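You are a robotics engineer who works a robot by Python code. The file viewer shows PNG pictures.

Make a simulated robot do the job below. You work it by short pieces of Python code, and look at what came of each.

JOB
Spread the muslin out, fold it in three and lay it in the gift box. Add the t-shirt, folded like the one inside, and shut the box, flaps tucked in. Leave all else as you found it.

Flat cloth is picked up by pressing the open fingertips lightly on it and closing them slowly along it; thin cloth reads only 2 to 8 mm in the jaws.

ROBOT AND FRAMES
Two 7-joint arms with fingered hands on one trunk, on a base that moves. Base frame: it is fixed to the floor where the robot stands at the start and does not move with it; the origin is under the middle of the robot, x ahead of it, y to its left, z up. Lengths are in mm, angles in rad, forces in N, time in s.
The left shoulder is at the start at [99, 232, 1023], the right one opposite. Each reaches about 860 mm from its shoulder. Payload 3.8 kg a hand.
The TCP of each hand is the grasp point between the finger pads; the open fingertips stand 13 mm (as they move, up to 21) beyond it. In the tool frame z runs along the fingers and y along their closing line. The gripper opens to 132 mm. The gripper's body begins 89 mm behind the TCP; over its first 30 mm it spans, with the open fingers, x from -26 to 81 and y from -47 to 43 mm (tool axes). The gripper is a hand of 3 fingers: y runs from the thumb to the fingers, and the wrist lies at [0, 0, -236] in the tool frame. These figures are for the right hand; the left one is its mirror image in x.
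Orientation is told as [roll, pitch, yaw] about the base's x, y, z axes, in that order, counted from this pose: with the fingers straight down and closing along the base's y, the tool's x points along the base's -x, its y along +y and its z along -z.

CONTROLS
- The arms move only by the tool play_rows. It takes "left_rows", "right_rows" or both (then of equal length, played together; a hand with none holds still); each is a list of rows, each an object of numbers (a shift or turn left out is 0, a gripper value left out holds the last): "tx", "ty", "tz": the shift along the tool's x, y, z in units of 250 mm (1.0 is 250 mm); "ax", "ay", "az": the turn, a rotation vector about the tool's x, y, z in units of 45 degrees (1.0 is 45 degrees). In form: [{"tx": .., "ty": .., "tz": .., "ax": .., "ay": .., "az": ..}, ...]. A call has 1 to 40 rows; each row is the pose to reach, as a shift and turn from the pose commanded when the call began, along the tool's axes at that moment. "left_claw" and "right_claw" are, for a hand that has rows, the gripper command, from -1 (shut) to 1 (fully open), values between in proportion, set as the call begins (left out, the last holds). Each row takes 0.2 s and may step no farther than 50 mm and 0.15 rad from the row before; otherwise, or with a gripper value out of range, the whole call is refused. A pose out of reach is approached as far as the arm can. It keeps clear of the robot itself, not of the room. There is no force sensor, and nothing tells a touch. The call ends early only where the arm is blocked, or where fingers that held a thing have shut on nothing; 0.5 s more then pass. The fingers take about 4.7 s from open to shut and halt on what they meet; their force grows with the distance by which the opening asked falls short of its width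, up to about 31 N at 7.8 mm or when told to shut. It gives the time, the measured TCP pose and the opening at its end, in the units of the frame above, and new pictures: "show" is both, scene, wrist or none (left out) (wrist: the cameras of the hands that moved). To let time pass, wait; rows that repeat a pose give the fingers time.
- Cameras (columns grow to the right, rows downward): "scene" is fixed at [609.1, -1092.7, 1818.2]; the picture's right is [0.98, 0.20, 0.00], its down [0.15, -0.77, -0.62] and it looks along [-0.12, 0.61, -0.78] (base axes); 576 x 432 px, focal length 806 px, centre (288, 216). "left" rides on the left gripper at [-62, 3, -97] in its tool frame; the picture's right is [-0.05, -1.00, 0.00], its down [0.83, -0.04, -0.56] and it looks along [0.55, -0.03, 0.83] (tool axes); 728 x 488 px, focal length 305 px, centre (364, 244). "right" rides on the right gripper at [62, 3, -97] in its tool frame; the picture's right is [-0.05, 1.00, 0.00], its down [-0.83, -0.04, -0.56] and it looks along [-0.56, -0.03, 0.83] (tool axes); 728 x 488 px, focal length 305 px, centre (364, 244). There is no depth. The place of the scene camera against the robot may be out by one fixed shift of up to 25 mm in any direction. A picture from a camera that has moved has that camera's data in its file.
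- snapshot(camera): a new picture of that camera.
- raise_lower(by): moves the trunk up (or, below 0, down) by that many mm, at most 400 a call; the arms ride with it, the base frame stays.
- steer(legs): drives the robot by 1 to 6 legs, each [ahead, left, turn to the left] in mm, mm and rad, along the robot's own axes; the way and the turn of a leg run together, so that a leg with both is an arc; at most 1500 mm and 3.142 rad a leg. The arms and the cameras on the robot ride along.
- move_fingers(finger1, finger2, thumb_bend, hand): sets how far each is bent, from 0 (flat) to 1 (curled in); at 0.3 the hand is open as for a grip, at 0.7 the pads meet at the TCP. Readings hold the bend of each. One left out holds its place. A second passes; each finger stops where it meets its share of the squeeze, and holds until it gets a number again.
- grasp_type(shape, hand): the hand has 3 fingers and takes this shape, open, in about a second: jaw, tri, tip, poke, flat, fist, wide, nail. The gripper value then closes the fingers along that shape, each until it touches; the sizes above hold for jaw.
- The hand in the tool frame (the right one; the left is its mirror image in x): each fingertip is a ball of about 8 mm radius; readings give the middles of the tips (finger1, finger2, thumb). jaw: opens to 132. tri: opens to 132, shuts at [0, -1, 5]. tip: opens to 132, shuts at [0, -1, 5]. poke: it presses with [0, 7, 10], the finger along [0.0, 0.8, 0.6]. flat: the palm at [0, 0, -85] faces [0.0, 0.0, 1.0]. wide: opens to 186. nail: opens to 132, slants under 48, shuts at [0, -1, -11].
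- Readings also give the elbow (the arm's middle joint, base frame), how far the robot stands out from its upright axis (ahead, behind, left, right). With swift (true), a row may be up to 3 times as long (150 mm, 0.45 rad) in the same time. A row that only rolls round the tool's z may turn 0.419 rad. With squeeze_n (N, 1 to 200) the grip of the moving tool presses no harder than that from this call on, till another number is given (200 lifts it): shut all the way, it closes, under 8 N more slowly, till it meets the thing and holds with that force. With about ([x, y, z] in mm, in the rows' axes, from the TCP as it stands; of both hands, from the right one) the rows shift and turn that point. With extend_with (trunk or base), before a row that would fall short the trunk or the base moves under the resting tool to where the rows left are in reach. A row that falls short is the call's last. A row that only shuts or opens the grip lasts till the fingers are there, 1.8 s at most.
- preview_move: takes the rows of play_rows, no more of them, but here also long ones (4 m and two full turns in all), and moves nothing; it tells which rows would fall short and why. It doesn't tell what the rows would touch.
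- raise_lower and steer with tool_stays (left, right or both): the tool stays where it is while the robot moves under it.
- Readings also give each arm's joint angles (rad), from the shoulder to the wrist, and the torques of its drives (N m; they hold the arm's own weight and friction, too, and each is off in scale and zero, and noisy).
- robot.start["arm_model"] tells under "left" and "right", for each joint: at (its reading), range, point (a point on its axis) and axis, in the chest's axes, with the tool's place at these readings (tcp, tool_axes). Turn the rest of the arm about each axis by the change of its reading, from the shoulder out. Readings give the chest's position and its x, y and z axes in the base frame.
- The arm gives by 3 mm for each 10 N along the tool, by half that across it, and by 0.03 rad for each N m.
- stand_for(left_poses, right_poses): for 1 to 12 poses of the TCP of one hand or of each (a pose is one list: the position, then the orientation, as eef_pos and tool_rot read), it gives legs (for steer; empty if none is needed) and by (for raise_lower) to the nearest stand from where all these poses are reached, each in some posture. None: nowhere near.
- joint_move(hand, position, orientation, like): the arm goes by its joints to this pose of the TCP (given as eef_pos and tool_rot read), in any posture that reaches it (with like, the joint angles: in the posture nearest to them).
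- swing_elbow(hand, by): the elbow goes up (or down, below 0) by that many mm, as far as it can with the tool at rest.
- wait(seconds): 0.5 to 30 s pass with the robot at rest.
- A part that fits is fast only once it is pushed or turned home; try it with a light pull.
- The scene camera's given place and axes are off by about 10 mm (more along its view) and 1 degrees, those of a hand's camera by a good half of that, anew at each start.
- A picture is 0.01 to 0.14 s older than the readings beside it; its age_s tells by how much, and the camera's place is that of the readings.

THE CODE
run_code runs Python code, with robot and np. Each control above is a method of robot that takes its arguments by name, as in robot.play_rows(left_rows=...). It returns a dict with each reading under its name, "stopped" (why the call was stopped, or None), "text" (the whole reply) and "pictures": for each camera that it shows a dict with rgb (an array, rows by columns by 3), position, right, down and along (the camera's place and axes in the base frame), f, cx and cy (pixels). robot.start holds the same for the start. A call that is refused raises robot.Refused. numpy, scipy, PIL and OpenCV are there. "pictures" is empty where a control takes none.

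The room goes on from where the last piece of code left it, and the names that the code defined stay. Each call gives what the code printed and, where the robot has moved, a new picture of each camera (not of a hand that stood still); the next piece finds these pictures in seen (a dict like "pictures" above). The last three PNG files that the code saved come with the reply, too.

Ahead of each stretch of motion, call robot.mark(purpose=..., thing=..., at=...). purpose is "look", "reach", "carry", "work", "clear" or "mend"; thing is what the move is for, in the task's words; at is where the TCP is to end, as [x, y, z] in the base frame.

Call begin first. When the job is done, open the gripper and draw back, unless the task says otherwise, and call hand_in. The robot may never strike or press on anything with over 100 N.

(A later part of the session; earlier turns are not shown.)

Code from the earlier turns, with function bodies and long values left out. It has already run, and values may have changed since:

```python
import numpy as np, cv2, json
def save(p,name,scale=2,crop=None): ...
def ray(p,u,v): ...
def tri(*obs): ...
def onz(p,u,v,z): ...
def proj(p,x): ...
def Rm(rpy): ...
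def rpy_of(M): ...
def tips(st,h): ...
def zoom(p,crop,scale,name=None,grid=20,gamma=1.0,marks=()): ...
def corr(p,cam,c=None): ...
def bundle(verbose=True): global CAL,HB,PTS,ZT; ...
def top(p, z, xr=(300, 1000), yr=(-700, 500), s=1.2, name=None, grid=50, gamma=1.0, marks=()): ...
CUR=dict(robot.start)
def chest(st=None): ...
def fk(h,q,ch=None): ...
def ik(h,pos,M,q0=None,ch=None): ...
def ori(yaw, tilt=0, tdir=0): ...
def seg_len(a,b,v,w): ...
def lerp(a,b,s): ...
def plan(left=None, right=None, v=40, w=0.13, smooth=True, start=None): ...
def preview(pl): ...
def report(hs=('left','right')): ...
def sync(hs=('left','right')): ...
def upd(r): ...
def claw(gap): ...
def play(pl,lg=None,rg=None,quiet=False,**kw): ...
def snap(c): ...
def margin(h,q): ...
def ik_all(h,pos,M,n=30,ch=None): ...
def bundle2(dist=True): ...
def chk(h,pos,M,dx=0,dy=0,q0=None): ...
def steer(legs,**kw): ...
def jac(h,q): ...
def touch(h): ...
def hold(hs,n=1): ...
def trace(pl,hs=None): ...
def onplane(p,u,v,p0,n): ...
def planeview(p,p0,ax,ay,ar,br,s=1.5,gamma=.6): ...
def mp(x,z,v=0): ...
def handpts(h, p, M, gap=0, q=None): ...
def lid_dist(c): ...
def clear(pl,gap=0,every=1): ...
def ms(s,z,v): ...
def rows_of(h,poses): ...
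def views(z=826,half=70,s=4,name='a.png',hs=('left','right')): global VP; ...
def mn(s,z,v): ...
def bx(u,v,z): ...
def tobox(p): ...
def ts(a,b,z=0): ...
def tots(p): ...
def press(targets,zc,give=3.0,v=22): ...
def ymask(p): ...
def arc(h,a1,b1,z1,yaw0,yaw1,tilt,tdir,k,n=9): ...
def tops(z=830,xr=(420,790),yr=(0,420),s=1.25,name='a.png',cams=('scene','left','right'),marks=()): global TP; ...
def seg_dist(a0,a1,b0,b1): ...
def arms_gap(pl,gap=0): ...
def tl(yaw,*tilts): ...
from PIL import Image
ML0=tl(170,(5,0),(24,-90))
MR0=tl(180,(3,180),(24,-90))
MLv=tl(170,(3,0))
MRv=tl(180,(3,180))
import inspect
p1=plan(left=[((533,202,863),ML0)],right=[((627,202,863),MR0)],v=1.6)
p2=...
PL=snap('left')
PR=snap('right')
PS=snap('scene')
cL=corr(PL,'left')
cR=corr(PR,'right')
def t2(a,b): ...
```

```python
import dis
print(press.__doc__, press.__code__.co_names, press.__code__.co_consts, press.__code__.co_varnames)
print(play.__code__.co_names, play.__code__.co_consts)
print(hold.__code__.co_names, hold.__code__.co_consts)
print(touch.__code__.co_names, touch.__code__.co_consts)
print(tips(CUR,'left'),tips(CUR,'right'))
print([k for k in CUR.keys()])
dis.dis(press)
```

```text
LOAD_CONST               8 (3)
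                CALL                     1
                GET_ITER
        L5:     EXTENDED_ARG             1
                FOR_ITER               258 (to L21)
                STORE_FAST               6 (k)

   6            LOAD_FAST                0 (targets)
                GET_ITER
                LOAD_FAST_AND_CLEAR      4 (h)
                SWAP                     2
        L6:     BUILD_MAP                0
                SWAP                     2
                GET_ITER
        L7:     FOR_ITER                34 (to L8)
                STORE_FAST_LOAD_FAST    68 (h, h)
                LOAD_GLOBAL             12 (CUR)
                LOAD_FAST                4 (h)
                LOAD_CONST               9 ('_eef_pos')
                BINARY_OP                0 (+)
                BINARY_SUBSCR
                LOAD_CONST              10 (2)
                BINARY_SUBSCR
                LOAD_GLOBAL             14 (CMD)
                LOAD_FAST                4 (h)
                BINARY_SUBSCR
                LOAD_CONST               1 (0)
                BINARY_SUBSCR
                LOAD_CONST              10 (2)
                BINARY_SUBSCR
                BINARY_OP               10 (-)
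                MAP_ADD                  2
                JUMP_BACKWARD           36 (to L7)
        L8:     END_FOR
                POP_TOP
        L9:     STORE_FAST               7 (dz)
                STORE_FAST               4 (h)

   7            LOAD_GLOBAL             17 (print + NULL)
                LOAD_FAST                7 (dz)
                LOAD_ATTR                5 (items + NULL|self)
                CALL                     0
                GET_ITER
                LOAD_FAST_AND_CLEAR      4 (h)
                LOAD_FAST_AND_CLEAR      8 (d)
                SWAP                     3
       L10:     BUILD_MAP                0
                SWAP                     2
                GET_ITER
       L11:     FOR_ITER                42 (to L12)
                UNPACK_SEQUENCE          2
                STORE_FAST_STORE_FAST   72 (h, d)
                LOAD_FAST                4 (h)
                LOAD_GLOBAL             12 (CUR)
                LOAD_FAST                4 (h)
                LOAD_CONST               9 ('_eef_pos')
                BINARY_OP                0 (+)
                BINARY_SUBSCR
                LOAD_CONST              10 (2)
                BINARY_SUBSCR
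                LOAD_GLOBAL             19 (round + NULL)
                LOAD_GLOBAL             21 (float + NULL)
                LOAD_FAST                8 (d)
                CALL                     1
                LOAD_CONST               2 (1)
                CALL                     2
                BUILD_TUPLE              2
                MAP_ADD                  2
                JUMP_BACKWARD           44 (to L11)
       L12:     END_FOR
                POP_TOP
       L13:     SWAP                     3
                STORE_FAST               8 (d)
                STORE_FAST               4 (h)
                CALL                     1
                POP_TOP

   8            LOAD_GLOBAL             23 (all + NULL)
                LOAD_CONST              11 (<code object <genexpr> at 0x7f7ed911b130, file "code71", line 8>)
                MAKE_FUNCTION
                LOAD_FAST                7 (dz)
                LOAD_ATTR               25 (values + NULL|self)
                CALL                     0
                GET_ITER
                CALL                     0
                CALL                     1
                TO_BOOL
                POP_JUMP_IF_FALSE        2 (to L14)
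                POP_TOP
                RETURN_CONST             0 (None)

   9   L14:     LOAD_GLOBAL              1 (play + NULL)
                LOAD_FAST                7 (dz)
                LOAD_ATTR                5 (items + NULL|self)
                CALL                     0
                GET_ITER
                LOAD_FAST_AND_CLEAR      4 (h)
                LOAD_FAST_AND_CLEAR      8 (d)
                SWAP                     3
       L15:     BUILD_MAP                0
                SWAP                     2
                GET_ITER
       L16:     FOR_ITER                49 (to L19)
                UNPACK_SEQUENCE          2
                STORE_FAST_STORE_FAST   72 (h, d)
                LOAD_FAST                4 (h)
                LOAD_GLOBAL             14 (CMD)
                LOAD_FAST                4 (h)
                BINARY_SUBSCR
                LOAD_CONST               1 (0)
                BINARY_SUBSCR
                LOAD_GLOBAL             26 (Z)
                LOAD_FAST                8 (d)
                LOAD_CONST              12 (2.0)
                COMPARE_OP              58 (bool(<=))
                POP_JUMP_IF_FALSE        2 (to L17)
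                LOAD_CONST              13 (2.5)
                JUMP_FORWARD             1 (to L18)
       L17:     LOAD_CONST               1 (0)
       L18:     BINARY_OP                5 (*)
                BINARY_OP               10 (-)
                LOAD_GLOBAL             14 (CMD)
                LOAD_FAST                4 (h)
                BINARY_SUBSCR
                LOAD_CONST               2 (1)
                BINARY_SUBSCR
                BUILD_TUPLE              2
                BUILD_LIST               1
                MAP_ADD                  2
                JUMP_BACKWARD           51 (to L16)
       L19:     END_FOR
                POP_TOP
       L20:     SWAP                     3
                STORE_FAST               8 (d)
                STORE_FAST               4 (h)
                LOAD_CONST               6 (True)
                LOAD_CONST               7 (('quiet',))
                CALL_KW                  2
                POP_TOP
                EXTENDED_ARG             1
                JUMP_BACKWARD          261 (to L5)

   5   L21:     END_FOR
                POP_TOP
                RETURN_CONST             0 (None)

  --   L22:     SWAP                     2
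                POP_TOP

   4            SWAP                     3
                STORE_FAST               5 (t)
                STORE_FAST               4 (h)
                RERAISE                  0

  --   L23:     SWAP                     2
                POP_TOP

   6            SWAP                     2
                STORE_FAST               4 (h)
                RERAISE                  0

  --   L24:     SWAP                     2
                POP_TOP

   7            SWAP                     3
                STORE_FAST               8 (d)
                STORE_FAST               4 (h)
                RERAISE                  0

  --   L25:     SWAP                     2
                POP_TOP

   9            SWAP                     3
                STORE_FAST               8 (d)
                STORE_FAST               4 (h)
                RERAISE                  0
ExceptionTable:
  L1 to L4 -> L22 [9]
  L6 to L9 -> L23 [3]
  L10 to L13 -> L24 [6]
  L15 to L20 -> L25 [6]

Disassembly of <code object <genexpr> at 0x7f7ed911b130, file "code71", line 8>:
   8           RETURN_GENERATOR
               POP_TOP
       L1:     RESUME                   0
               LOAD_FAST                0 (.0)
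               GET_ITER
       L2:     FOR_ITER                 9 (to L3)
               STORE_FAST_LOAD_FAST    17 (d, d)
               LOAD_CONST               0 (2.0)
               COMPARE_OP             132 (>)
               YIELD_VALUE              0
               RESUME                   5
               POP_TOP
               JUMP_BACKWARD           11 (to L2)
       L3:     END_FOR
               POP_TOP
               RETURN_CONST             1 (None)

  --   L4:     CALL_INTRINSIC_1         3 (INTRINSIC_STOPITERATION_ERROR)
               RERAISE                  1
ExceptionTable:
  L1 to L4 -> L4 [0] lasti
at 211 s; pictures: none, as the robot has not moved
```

```python
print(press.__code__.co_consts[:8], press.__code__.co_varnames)
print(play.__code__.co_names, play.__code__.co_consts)
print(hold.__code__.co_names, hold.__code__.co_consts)
print(tips(CUR,'left'),tips(CUR,'right'))
print([k for k in CUR.keys()])
print(CUR['text'][:2500] if 'text' in CUR else '')
```

```text
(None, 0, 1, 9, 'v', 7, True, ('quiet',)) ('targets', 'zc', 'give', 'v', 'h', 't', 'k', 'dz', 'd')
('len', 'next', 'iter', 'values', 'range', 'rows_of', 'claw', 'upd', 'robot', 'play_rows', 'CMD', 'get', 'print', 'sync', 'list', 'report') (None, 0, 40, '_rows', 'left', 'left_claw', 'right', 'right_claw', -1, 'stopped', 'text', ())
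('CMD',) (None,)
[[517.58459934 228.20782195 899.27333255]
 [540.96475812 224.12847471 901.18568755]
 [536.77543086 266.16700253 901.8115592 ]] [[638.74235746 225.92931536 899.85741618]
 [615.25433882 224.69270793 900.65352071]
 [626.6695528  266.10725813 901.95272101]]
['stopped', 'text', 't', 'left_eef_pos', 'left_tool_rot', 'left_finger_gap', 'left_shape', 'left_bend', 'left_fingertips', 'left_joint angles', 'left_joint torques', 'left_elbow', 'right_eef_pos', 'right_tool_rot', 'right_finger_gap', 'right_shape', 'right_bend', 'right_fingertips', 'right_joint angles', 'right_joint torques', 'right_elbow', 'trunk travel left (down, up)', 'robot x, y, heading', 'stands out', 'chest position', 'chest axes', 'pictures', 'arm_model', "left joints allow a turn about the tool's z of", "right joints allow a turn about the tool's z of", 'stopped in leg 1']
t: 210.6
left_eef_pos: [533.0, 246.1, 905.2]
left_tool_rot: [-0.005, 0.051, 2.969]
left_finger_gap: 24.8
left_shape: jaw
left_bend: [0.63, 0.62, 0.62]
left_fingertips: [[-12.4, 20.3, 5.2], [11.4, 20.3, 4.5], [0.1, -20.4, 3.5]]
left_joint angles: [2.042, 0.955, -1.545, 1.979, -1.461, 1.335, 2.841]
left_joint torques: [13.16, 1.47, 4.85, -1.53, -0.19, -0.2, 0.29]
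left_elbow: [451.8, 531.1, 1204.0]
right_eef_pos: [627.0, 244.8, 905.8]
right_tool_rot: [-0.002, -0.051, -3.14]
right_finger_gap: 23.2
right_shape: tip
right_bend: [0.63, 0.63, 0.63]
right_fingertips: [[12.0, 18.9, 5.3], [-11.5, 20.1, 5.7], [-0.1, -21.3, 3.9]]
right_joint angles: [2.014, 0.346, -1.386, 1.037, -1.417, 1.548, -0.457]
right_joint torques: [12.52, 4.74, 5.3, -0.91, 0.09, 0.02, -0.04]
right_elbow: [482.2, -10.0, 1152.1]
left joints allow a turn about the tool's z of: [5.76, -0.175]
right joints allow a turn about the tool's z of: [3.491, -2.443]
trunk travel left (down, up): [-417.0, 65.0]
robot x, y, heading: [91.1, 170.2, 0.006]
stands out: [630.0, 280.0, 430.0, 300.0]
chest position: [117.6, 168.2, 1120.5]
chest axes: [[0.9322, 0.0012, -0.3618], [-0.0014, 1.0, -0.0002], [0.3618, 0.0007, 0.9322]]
at 211 s; pictures: none, as the robot has not moved
```

```python
robot.mark(purpose="reach",thing="t-shirt",at=[537,229,837])
MLv=tl(170,(3,0),(3,-90)); MRv=tl(180,(3,180),(3,-90))
p=plan(left=[((537,229,875),MLv),((537,229,842),MLv)],right=[((626,229,875),MRv),((626,229,843),MRv)],v=[10,11])
print(arms_gap(p,42))
play(p,lg=42,rg=42)
tops(836,(470,700),(30,290),2.2)
```

```text
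hand gap (18, 7, 19, 19) forearm axes 97 {'left': array([ 1.93,  0.89, -1.6 ,  1.94, -1.59,  1.21,  2.87]), 'right': array([ 1.93,  0.32, -1.45,  1.04, -1.48,  1.49, -0.46])}
None
left [537.4 229.2 842.4] d [0.4 0.2 0.4] rot [  2.2   3.5 170.1] dr [ 0.2 -0.1 -0. ] gap 42.3 bend [0.57, 0.58, 0.57] q [ 1.94  0.88 -1.61  1.94 -1.59  1.21  2.87] elb [463.0, 518.9, 1167.9]
right [625.9 229.2 844.4] d [-0.1  0.2  1.4] rot [  2.9  -3.  179.9] dr [ 0.1 -0.   0.1] gap 41.4 bend [0.57, 0.57, 0.58] q [ 1.94  0.32 -1.45  1.04 -1.48  1.5  -0.46] elb [482.9, -10.9, 1120.9]
at 213 s; pictures: scene, right, left, a.png
```

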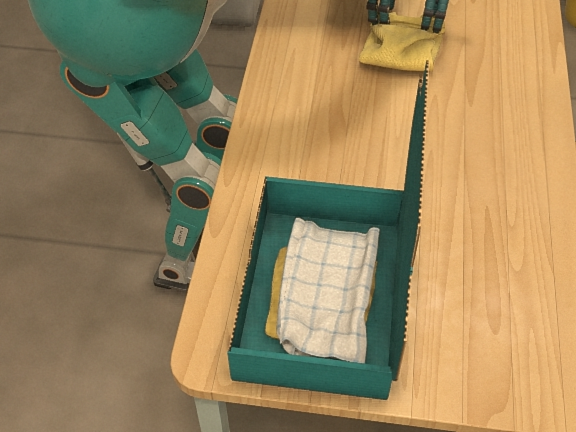

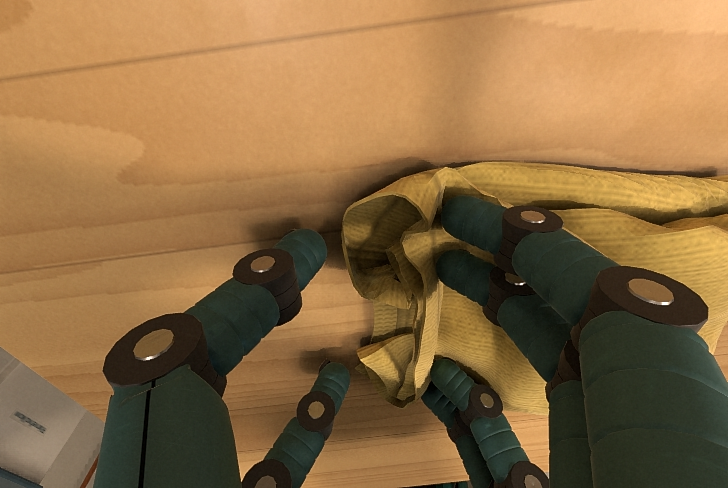

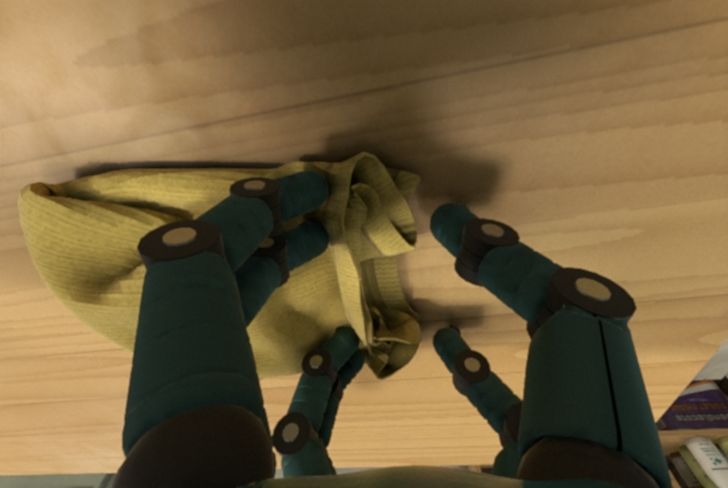

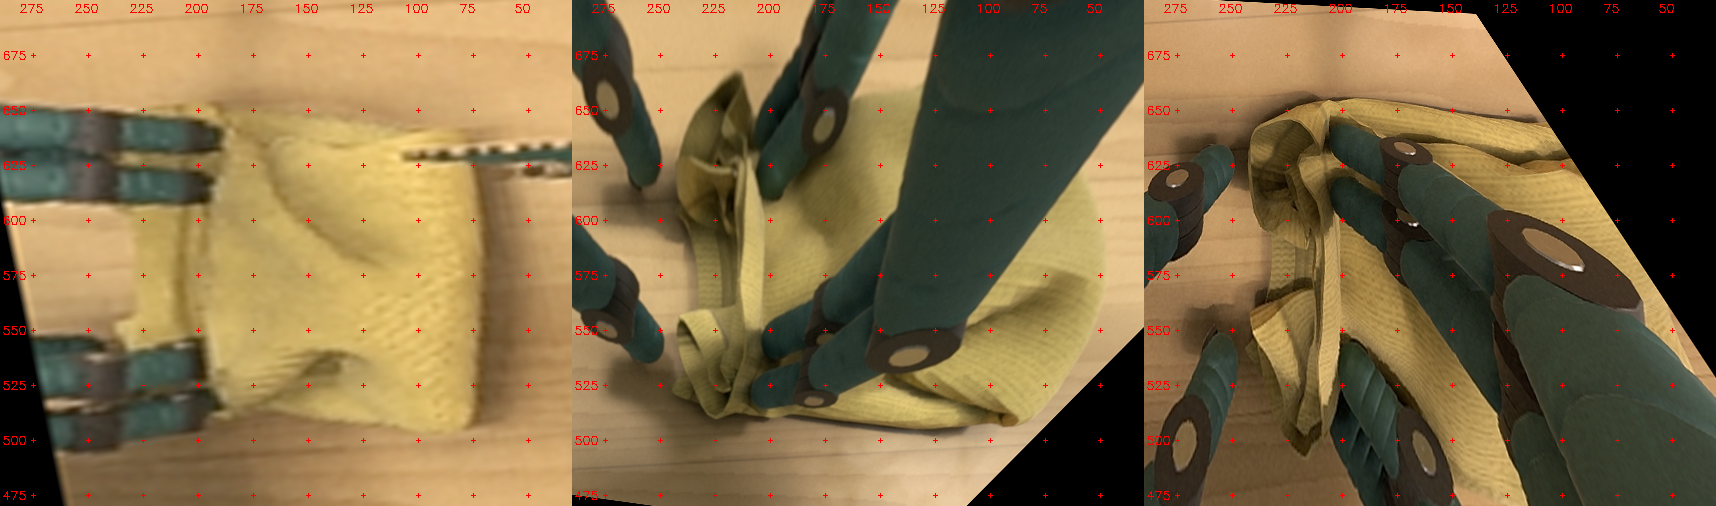

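```python
play(plan(left=[((537,229,833.5),MLv)],right=[((626,229,835),MRv)],v=6))
for h in ('left','right'): print(h,tips(CUR,h).round(1),CUR[h+'_joint torques'])
tops(836,(470,700),(30,290),2.2)
```

```text
left [537.6 227.7 838.4] d [ 0.6 -1.3  4.9] rot [  2.7   3.9 170.1] dr [-0.3 -0.4 -0.1] gap 42.6 bend [0.58, 0.58, 0.57] q [ 1.93  0.88 -1.61  1.94 -1.6   1.19  2.87] elb [463.0, 520.1, 1164.1]
right [625.9 228.4 841.6] d [-0.1 -0.6  6.6] rot [  3.5  -2.9 179.8] dr [-0.5 -0.1 -0. ] gap 42.1 bend [0.58, 0.58, 0.58] q [ 1.93  0.31 -1.46  1.02 -1.48  1.5  -0.46] elb [481.9, -8.1, 1119.0]
left [[520.7 200.3 834.1]
 [544.4 197.4 836.7]
 [542.2 257.4 833.3]] [9.29, 1.57, 1.72, -0.78, -0.08, 0.06, 0.24]
right [[637.  199.2 838. ]
 [614.  198.9 839.6]
 [625.6 257.6 835.8]] [8.5, 1.84, 2.22, -0.52, 0.15, -0.61, -0.03]
at 213 s; pictures: scene, left, a.png
```

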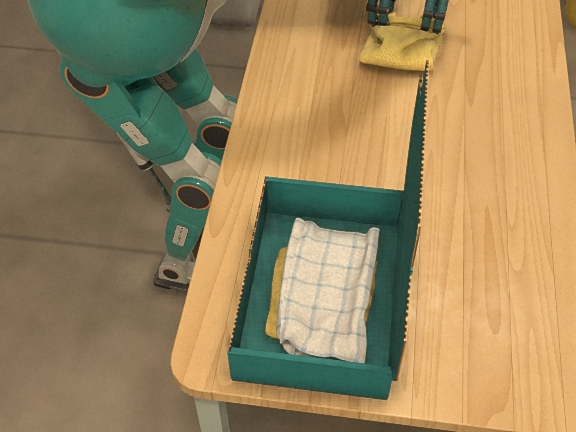

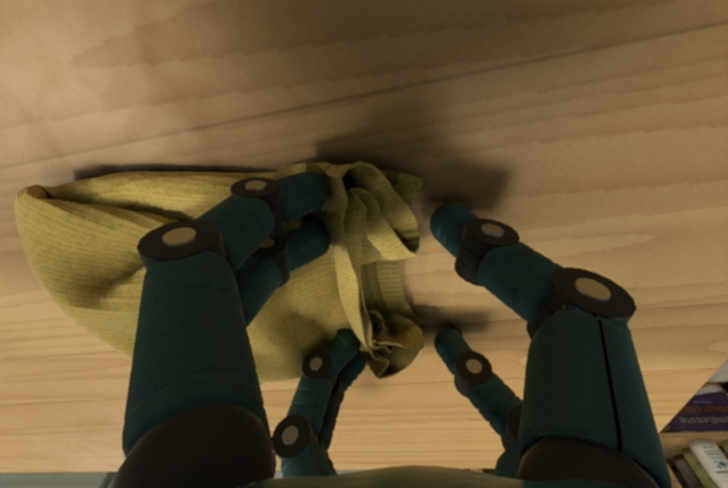

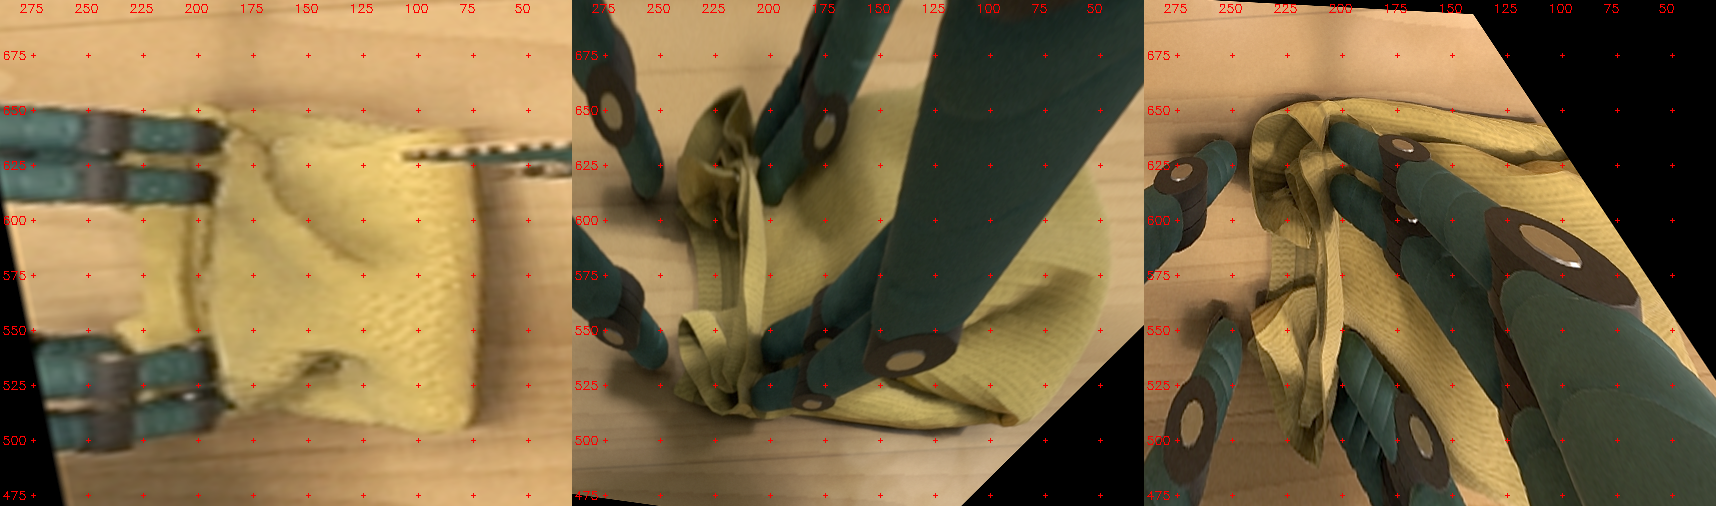

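```python
robot.mark(purpose="reach",thing="t-shirt",at=[537,229,836])
def MLt(t): return tl(170,(3,0),(t,-90))
def MRt(t): return tl(180,(3,180),(t,-90))
ts=[6,6.5,7,7.5,8,8.5,9,9,9,9]
pl={'left':[(np.array([537,229,833.5]),MLt(t)) for t in ts],'right':[(np.array([626,229,835.5]),MRt(t)) for t in ts]}
print(type(p['left'][0]),p['left'][0])
play(pl,lg=0,rg=0)
for h in ('left','right'): print(h,tips(CUR,h).round(1),CUR[h+'_joint torques'])
tops(836,(470,700),(30,290),2.2)
```

```text
<class 'tuple'> (array([533.53608839, 242.85564645, 900.97933709]), array([[ 0.98345811, -0.1734102 ,  0.05233596],
       [-0.17328222, -0.98484728, -0.00700771],
       [ 0.05275813, -0.00217711, -0.99860495]]))
left [537.3 227.6 838. ] d [ 0.3 -1.4  4.5] rot [  8.6   4.5 170.5] dr [-0.2 -0.  -0.1] gap 1.6 bend [0.66, 0.67, 0.7] q [ 1.88  0.95 -1.58  1.97 -1.6   1.11  2.83] elb [454.0, 543.0, 1156.8]
right [625.6 228.  839.3] d [-0.4 -1.   3.8] rot [  9.1  -2.7 179.4] dr [-0.1 -0.3 -0.1] gap 7.8 bend [0.66, 0.64, 0.71] q [ 1.96  0.23 -1.49  0.92 -1.49  1.56 -0.47] elb [476.0, 19.0, 1119.0]
left [[522.7 215.  834.7]
 [547.  211.8 836.4]
 [537.2 228.8 835.2]] [10.12, 1.84, 1.97, -1.25, -0.25, 0.46, 0.27]
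right [[637.4 211.6 837.6]
 [613.8 209.  840.3]
 [626.2 223.1 841.3]] [10.41, 2.65, 3.83, -0.77, 0.11, -0.69, -0.06]
at 218 s; pictures: scene, right, left, a.png
```

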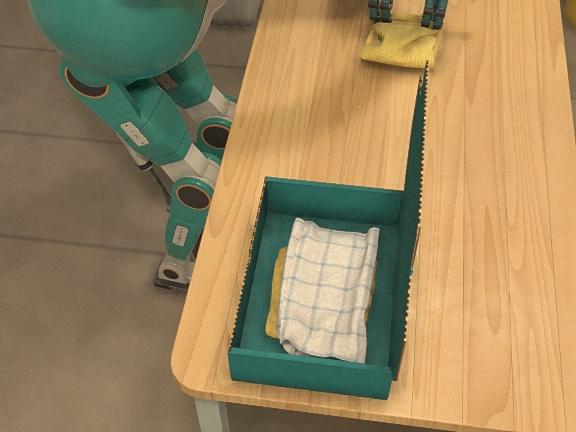

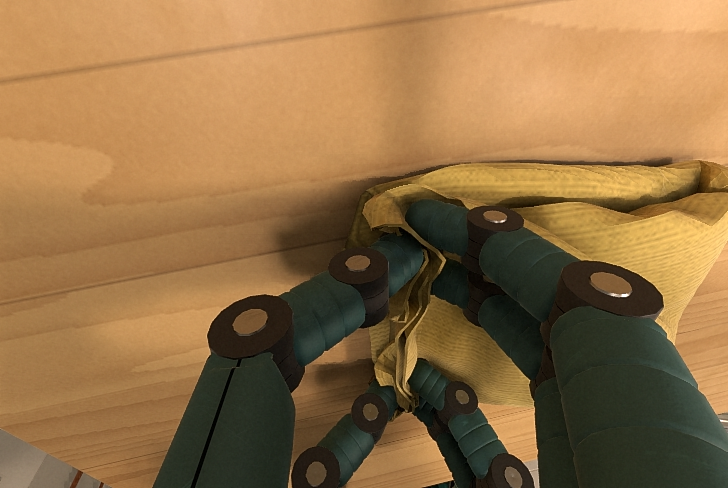

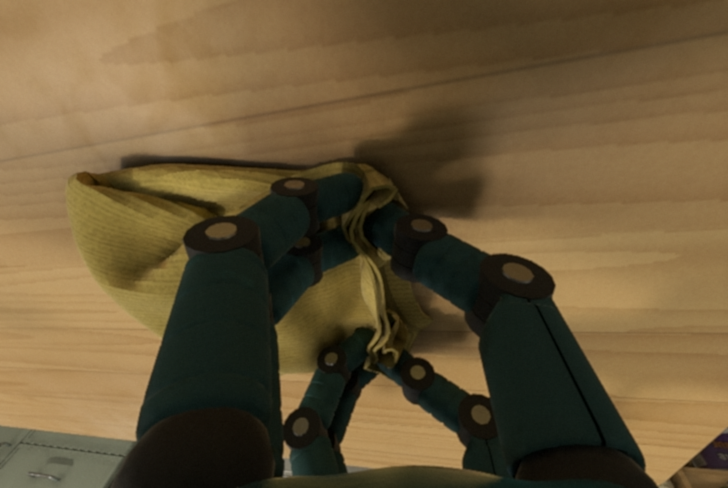

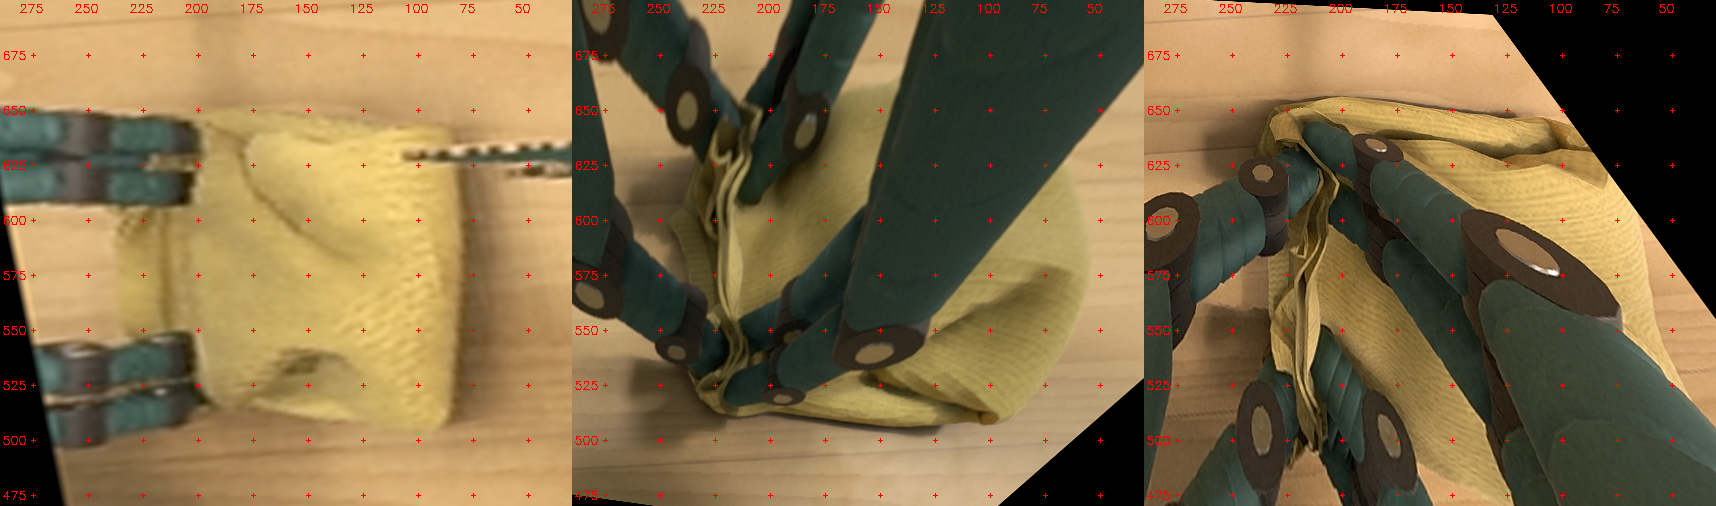

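```python
PL=snap('left'); PR=snap('right')
zoom(PL,(300,140,460,400),4,'a.png',gamma=0.6,grid=1000)
zoom(PR,(320,160,480,430),4,'b.png',gamma=0.7,grid=1000)
```

```text
at 220 s; pictures: a.png, b.png
```

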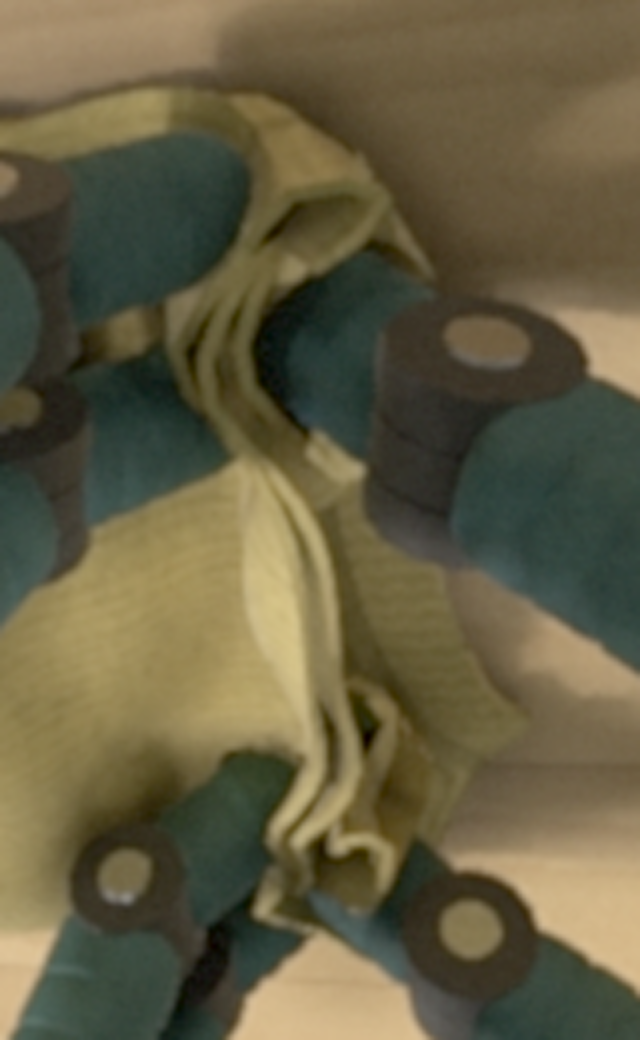

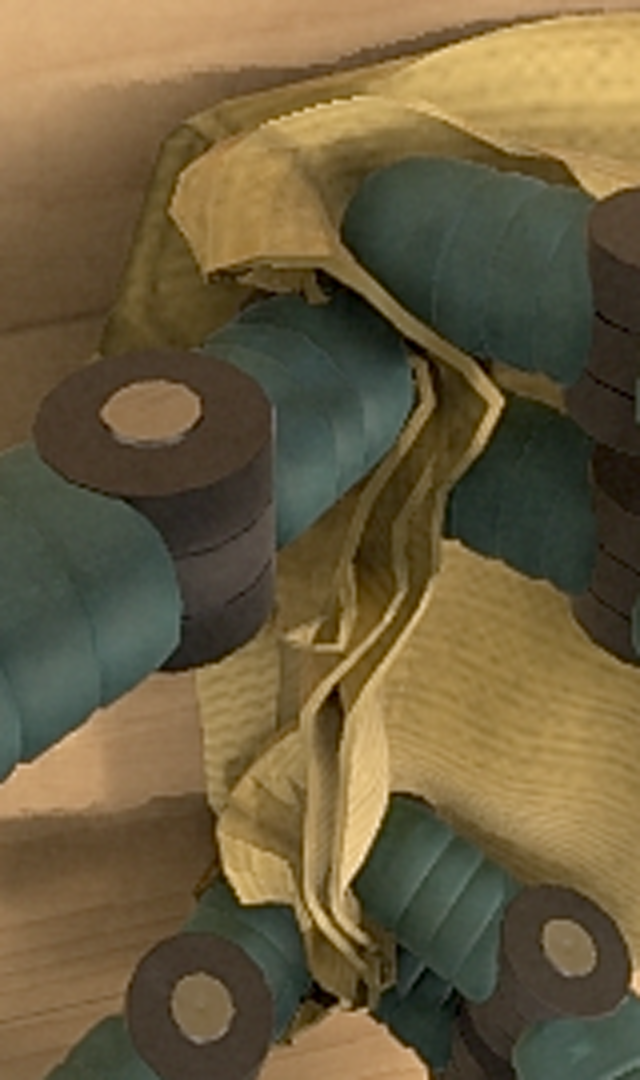

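```python
def tcp_for(M,g,thumb_xyz):
    return np.array(thumb_xyz,float)-M@np.array([0,-(g/2+8.5),3.8])
def fing(M,g,p): return [p+M@np.array([s*12,g/2+8,5.3]) for s in (1,-1)]
for t,g in ((9,34),(20,2)):
    for h,M,th in (('left',MLt(t),(541,259 if g>9 else 243,836)),('right',MRt(t),(626,259 if g>9 else 243,837))):
        pp=tcp_for(M,g,th); print(h,t,g,pp.round(1),np.round(fing(M,g,pp),1).tolist())
pe=plan(left=[(tcp_for(MLt(9),34,(541,259,836)),MLt(9)),(tcp_for(MLt(20),2,(539,243,830)),MLt(20))],right=[(tcp_for(MRt(9),34,(626,259,837)),MRt(9)),(tcp_for(MRt(20),2,(626,243,831)),MRt(20))],v=5)
r=preview(pe); print(arms_gap(pe,20))
```

```text
left 9 34 [536.4 234.8 843.4] [[544.1, 207.6, 842.8], [520.5, 211.5, 840.9]]
right 9 34 [626.2 234.4 844.7] [[637.9, 208.8, 842.8], [613.9, 209.0, 844.0]]
left 20 2 [539.2 235.5 842.7] [[549.7, 223.6, 842.0], [526.1, 227.1, 839.4]]
right 20 2 [626.2 235.4 843.8] [[637.9, 224.9, 841.3], [613.9, 225.3, 842.5]]
{'left': 5, 'right': 5} every row is in reach
left fingertips at the last pose, as now bent (base frame): [[523.0, 222.0, 836.0], [547.0, 221.0, 838.0], [538.0, 236.0, 833.0]]
right fingertips at the last pose, as now bent (base frame): [[638.0, 218.0, 839.0], [614.0, 216.0, 842.0], [626.0, 231.0, 841.0]]
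hand gap (18, 4, 19, 19) forearm axes 86 {'left': array([ 1.78,  1.09, -1.53,  2.03, -1.59,  0.93,  2.72]), 'right': array([ 2.  , -0.03, -1.57,  0.52, -1.52,  1.71, -0.62])}
None
at 220 s; pictures: scene
```

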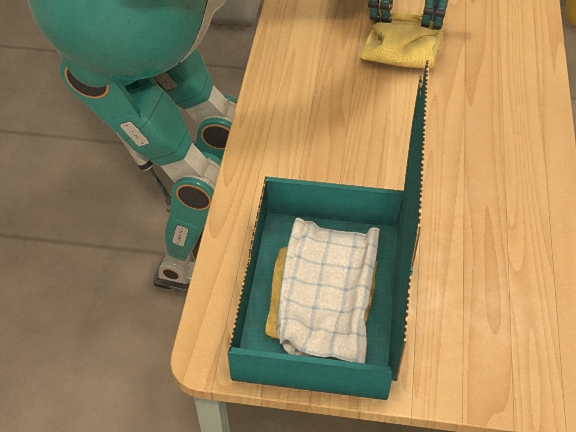

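```python
robot.mark(purpose="mend",thing="t-shirt",at=[537,234,843])
gl=tcp_for(MLt(9),34,(541,258,837)); gr=tcp_for(MRt(9),34,(626,258,839))
pl={'left':[(np.array([537,229+k*(gl[1]-229)/6,gl[2]]),MLt(9)) for k in range(1,7)],'right':[(np.array([626,229+k*(gr[1]-229)/6,gr[2]]),MRt(9)) for k in range(1,7)]}
play(pl,lg=34,rg=34)
for h in ('left','right'): print(h,tips(CUR,h).round(1),CUR[h+'_joint torques'])
tops(828,(490,670),(170,290),3.5,cams=('left','right'))
```

```text
left [537.7 233.9 845.1] d [0.7 0.1 0.7] rot [  8.4   4.4 170.5] dr [-0.   0.1 -0.1] gap 35.0 bend [0.6, 0.6, 0.6] q [ 1.89  0.98 -1.57  1.99 -1.59  1.12  2.82] elb [451.2, 548.1, 1160.9]
right [625.8 232.7 847.7] d [-0.2 -0.7  1. ] rot [  9.   -2.8 179.4] dr [ 0.  -0.2 -0.1] gap 33.4 bend [0.6, 0.6, 0.6] q [ 1.97  0.23 -1.48  0.91 -1.48  1.58 -0.47] elb [475.0, 22.1, 1123.9]
left [[522.2 211.1 843. ]
 [545.2 206.9 844.8]
 [542.8 257.6 837.7]] [12.6, 1.91, 4.76, -0.85, -0.18, -0.34, 0.27]
right [[637.6 206.8 846. ]
 [612.8 207.  846.4]
 [625.8 257.9 840.2]] [12.71, 3.83, 4.37, -0.82, -0.04, 0.06, 0.01]
at 221 s; pictures: scene, right, left, a.png
```

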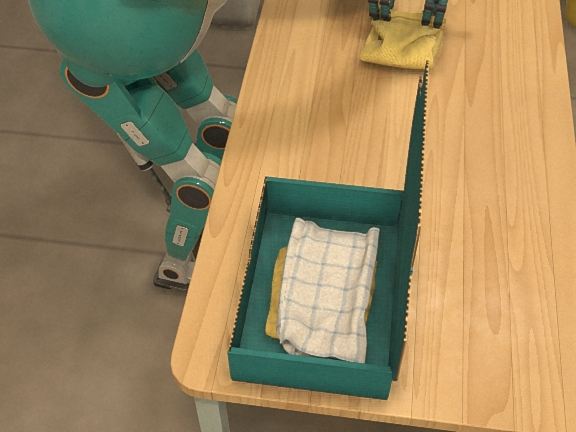

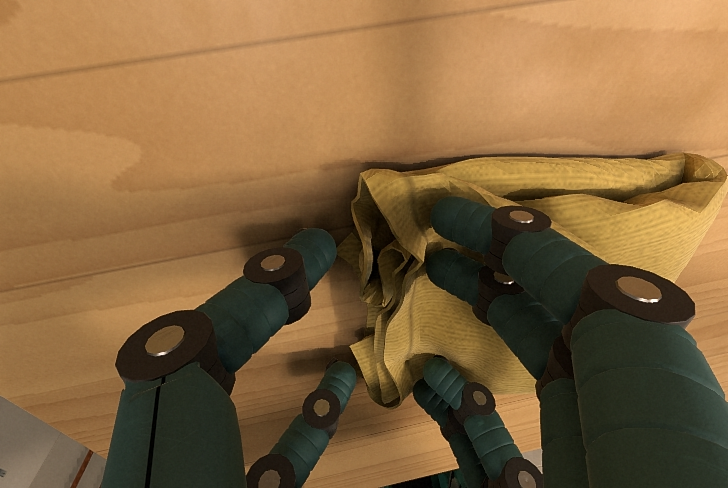

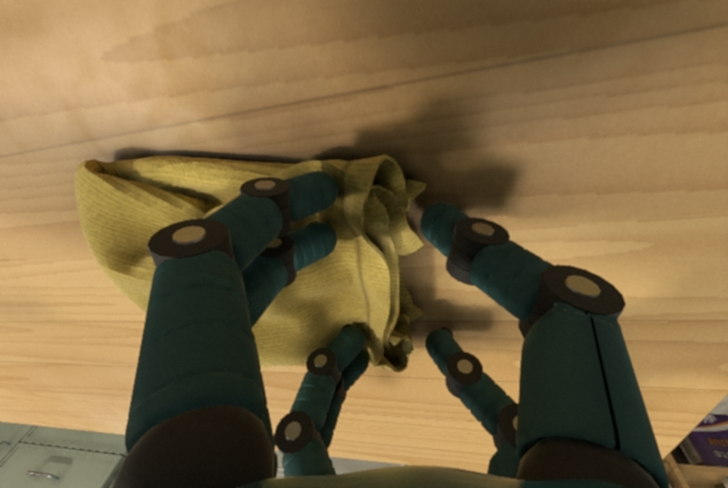

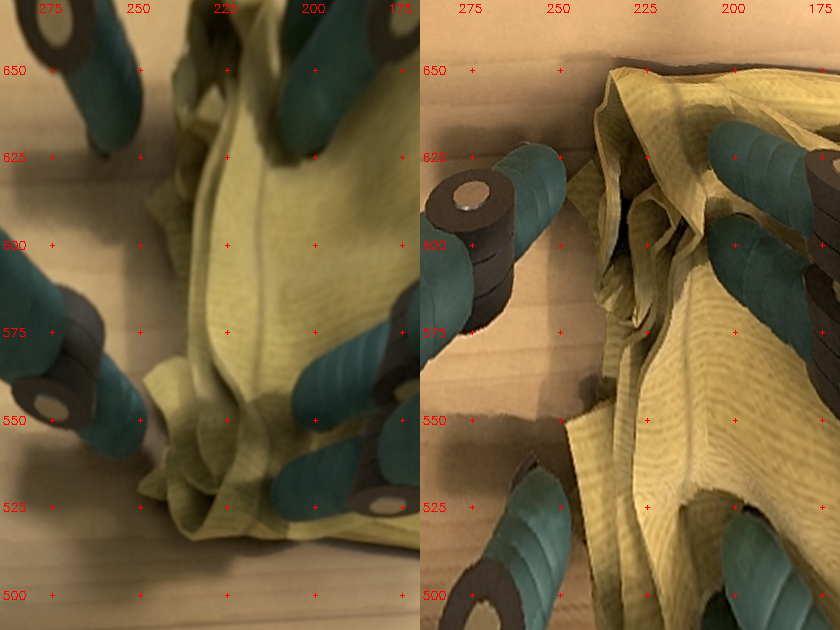

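```python
gl=tcp_for(MLt(11),34,(542,257,828.5)); gr=tcp_for(MRt(11),34,(625,257,829.5))
play(plan(left=[(gl,MLt(11))],right=[(gr,MRt(11))],v=5))
for h in ('left','right'): print(h,tips(CUR,h).round(1),CUR[h+'_joint torques'])
PL=snap('left'); PR=snap('right')
Image.fromarray(np.hstack([np.array(Image.fromarray(PL['rgb'][130:400,280:520]).resize((720,810),Image.LANCZOS)),np.array(Image.fromarray(PR['rgb'][150:420,250:490]).resize((720,810),Image.LANCZOS))])).save('a.png')
```

```text
left [537.6 234.3 839.1] d [0.2 1.3 2.3] rot [ 10.2   4.7 170.7] dr [0.2 0.1 0. ] gap 35.0 bend [0.6, 0.6, 0.6] q [ 1.87  0.99 -1.57  1.99 -1.6   1.09  2.81] elb [447.9, 553.9, 1156.0]
right [625.6 233.5 842.5] d [0.4 0.8 4.4] rot [ 10.5  -2.5 179.3] dr [ 0.5 -0.5 -0.2] gap 34.3 bend [0.6, 0.6, 0.6] q [ 1.97  0.2  -1.5   0.87 -1.49  1.59 -0.48] elb [472.9, 31.0, 1121.0]
left [[522.1 211.4 837.7]
 [545.2 207.4 839.7]
 [542.7 257.7 831. ]] [11.41, 1.23, 3.4, -0.2, 0.07, -0.35, 0.33]
right [[637.3 207.5 841.6]
 [613.1 207.9 842.8]
 [625.4 256.9 833.5]] [9.68, 3.8, 2.67, -0.3, 0.1, 0.3, 0.05]
at 222 s; pictures: scene, right, left, a.png
```

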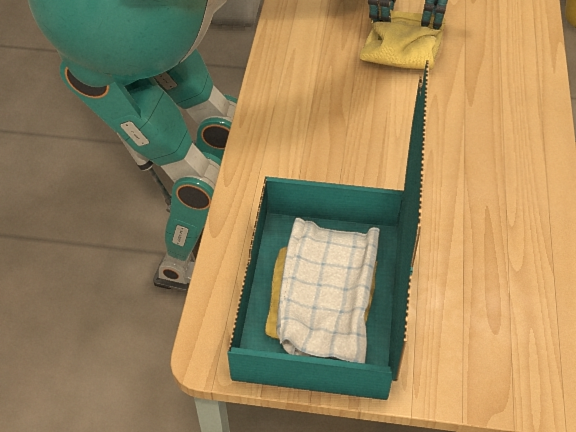

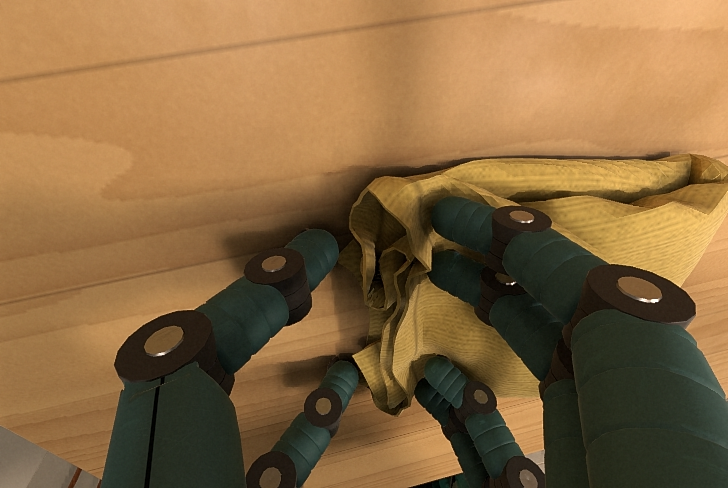

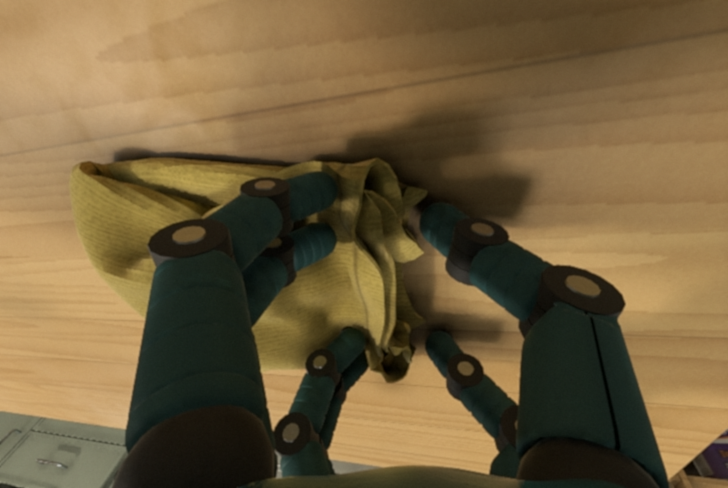

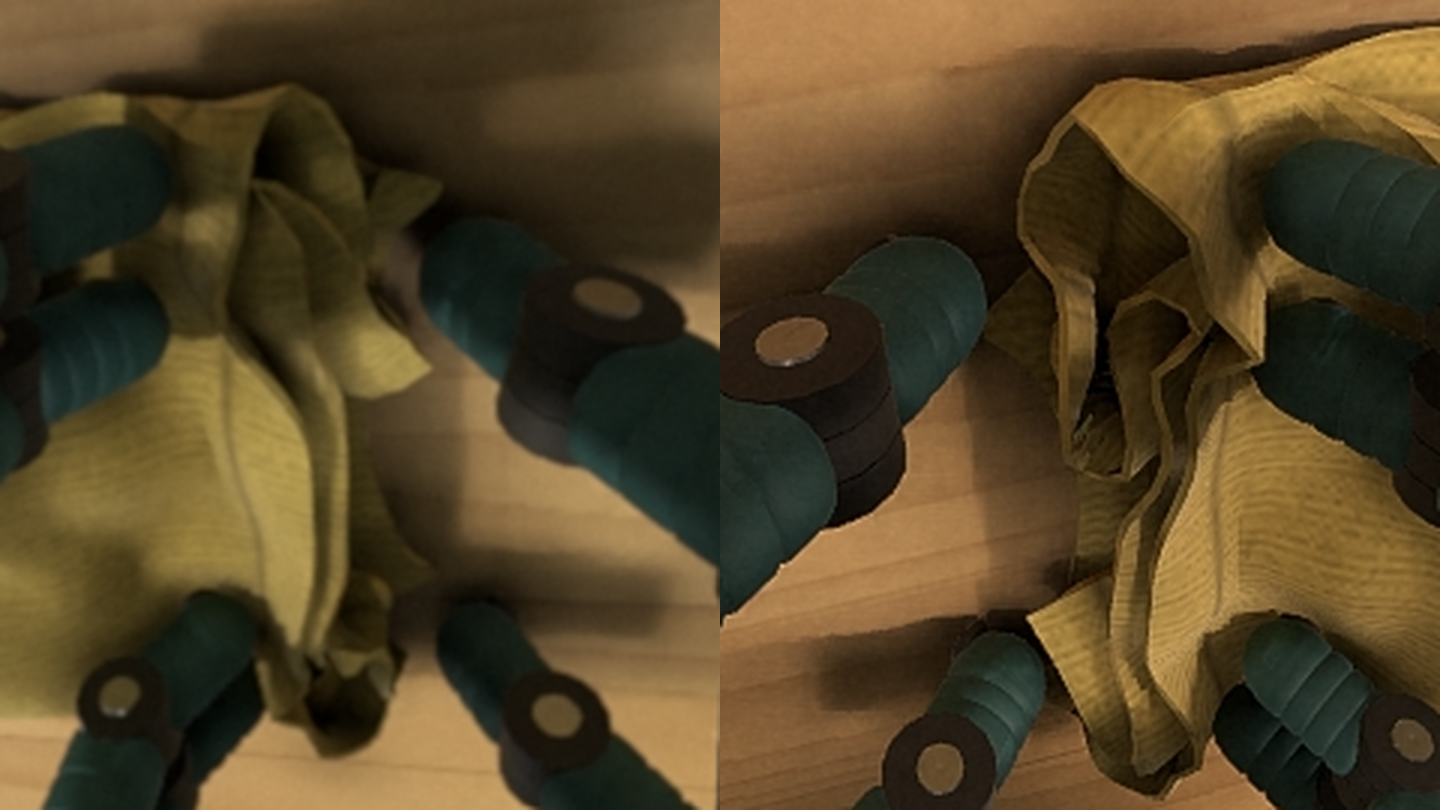

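```python
def seq(h,items):
    out=[]
    for g,t,y in items:
        M=MLt(t) if h=='left' else MRt(t)
        x=(533.7+ (g+16.5)*np.sin(np.radians(10)) if h=='left' else 625)
        out.append((tcp_for(M,g,(x,y,828.3 if h=='left' else 830)),M))
    return out
it=[(29,11.5,252),(24,12.5,247),(18,14.5,241),(14,16,237),(14,16,237)]
play({h:seq(h,it) for h in ('left','right')},lg=14,rg=14)
for h in ('left','right'): print(h,tips(CUR,h).round(1),CUR[h+'_joint torques'])
def closeup(name='a.png'):
    PL=snap('left'); PR=snap('right')
    a=np.hstack([np.array(Image.fromarray(PL['rgb'][130:400,280:520]).resize((720,810),Image.LANCZOS)),np.array(Image.fromarray(PR['rgb'][150:420,250:490]).resize((720,810),Image.LANCZOS))])
    Image.fromarray((255*(a/255.)**0.7).astype(np.uint8)).save(name)
closeup()
```

```text
left [535.9 223.9 837.2] d [-0.2  0.6  1.2] rot [ 15.4   5.8 171.2] dr [-0.1 -0.2  0. ] gap 13.8 bend [0.69, 0.69, 0.68] q [ 1.82  1.02 -1.54  2.01 -1.62  1.01  2.8 ] elb [443.0, 565.1, 1145.9]
right [624.9 223.7 839.7] d [-0.3  0.6  1.8] rot [ 16.   -2.8 179.2] dr [ 0.  -0.1  0. ] gap 10.1 bend [0.71, 0.7, 0.68] q [ 1.98  0.14 -1.54  0.79 -1.5   1.65 -0.51] elb [465.7, 49.0, 1116.9]
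left [[522.6 212.9 837. ]
 [546.2 210.8 838.2]
 [536.9 231.8 834.7]] [12.27, 1.62, 4.37, -0.12, -0.01, -0.34, 0.29]
right [[637.3 214.6 838.5]
 [613.4 213.  839.9]
 [624.2 230.3 837. ]] [11.72, 4.03, 3.23, -1.25, -0.12, 0.14, 0.0]
at 224 s; pictures: scene, right, left, a.png
```

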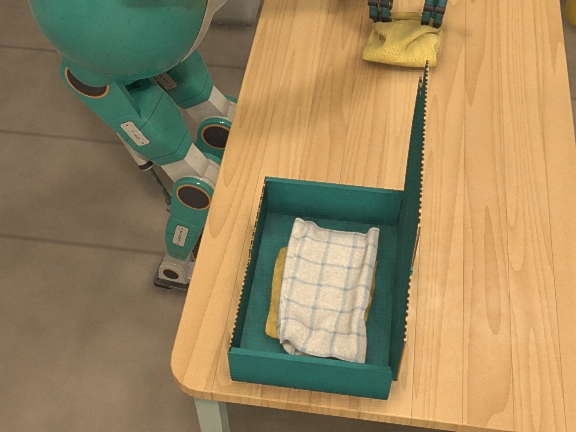

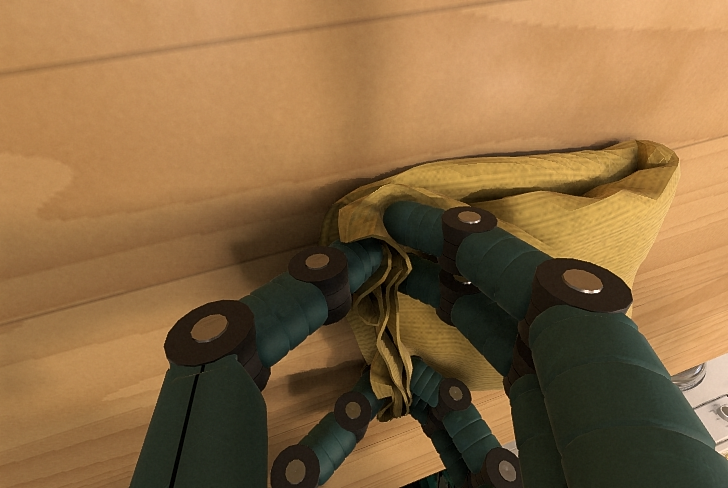

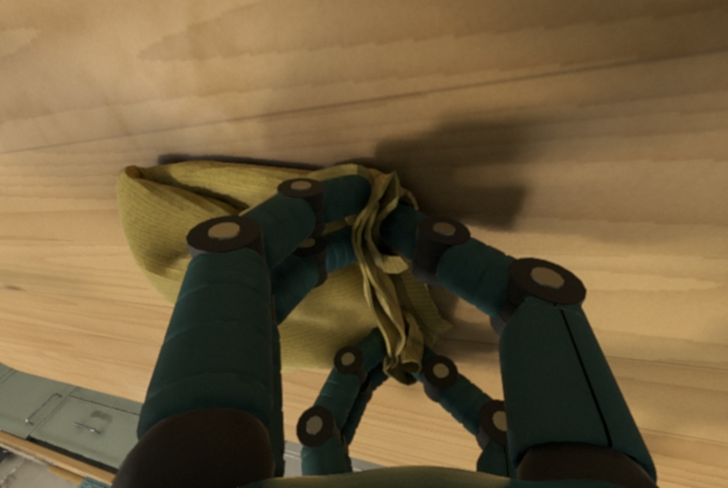

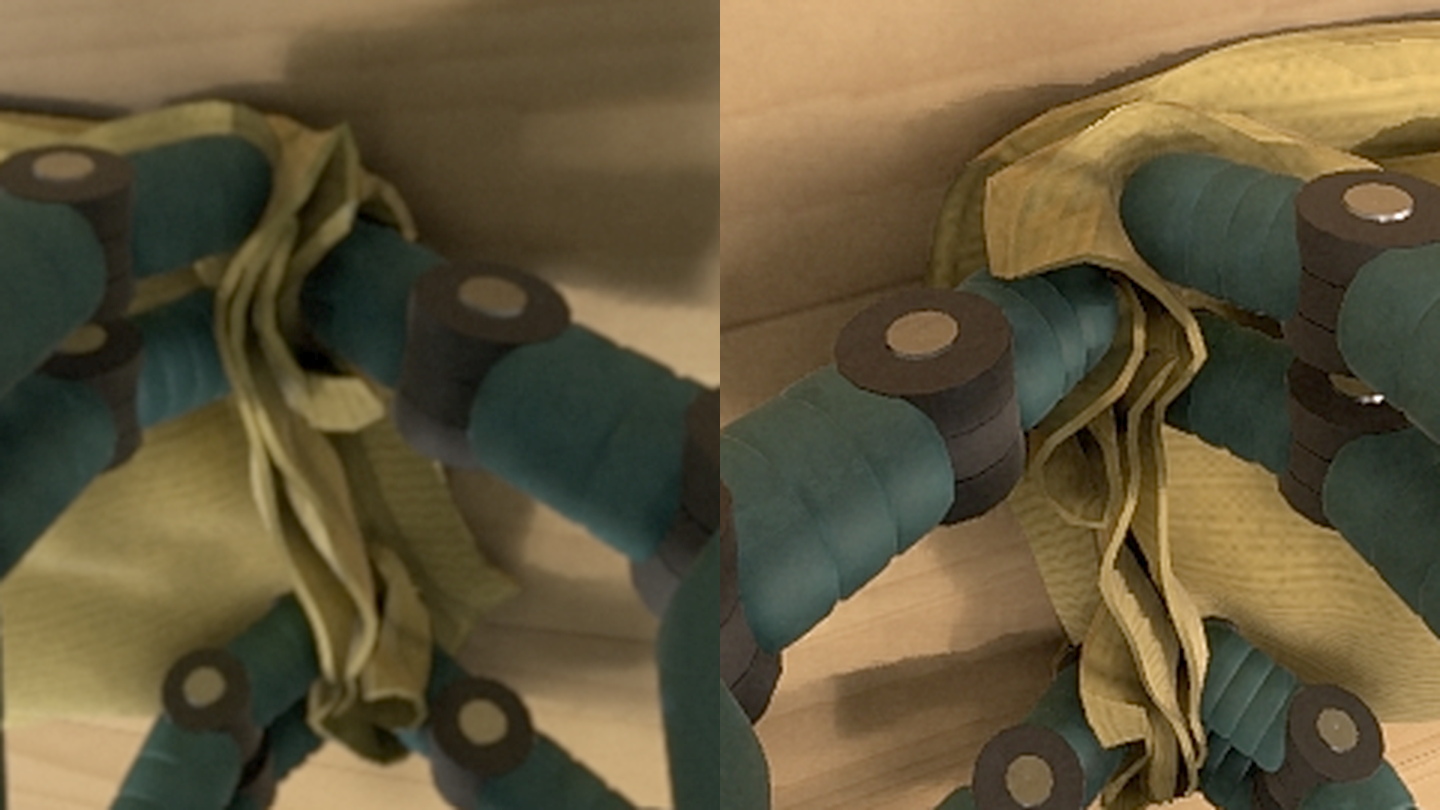

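```python
tops(828,(490,670),(170,290),4,cams=('left','right'))
for h in ('left','right'): print(h,CUR[h+'_fingertips'])
PL=snap('left'); PR=snap('right')
zoom(PL,(350,160,470,390),5,'b.png',gamma=0.5,grid=1000)
zoom(PR,(300,170,430,430),4.5,'c.png',gamma=0.55,grid=1000)
```

```text
left [[-11.4, 12.7, 2.5], [12.2, 10.9, 3.2], [-0.5, -8.3, 0.3]]
right [[12.6, 8.4, 3.0], [-11.4, 10.3, 3.3], [-0.7, -7.1, 0.8]]
at 224 s; pictures: a.png, b.png, c.png
```

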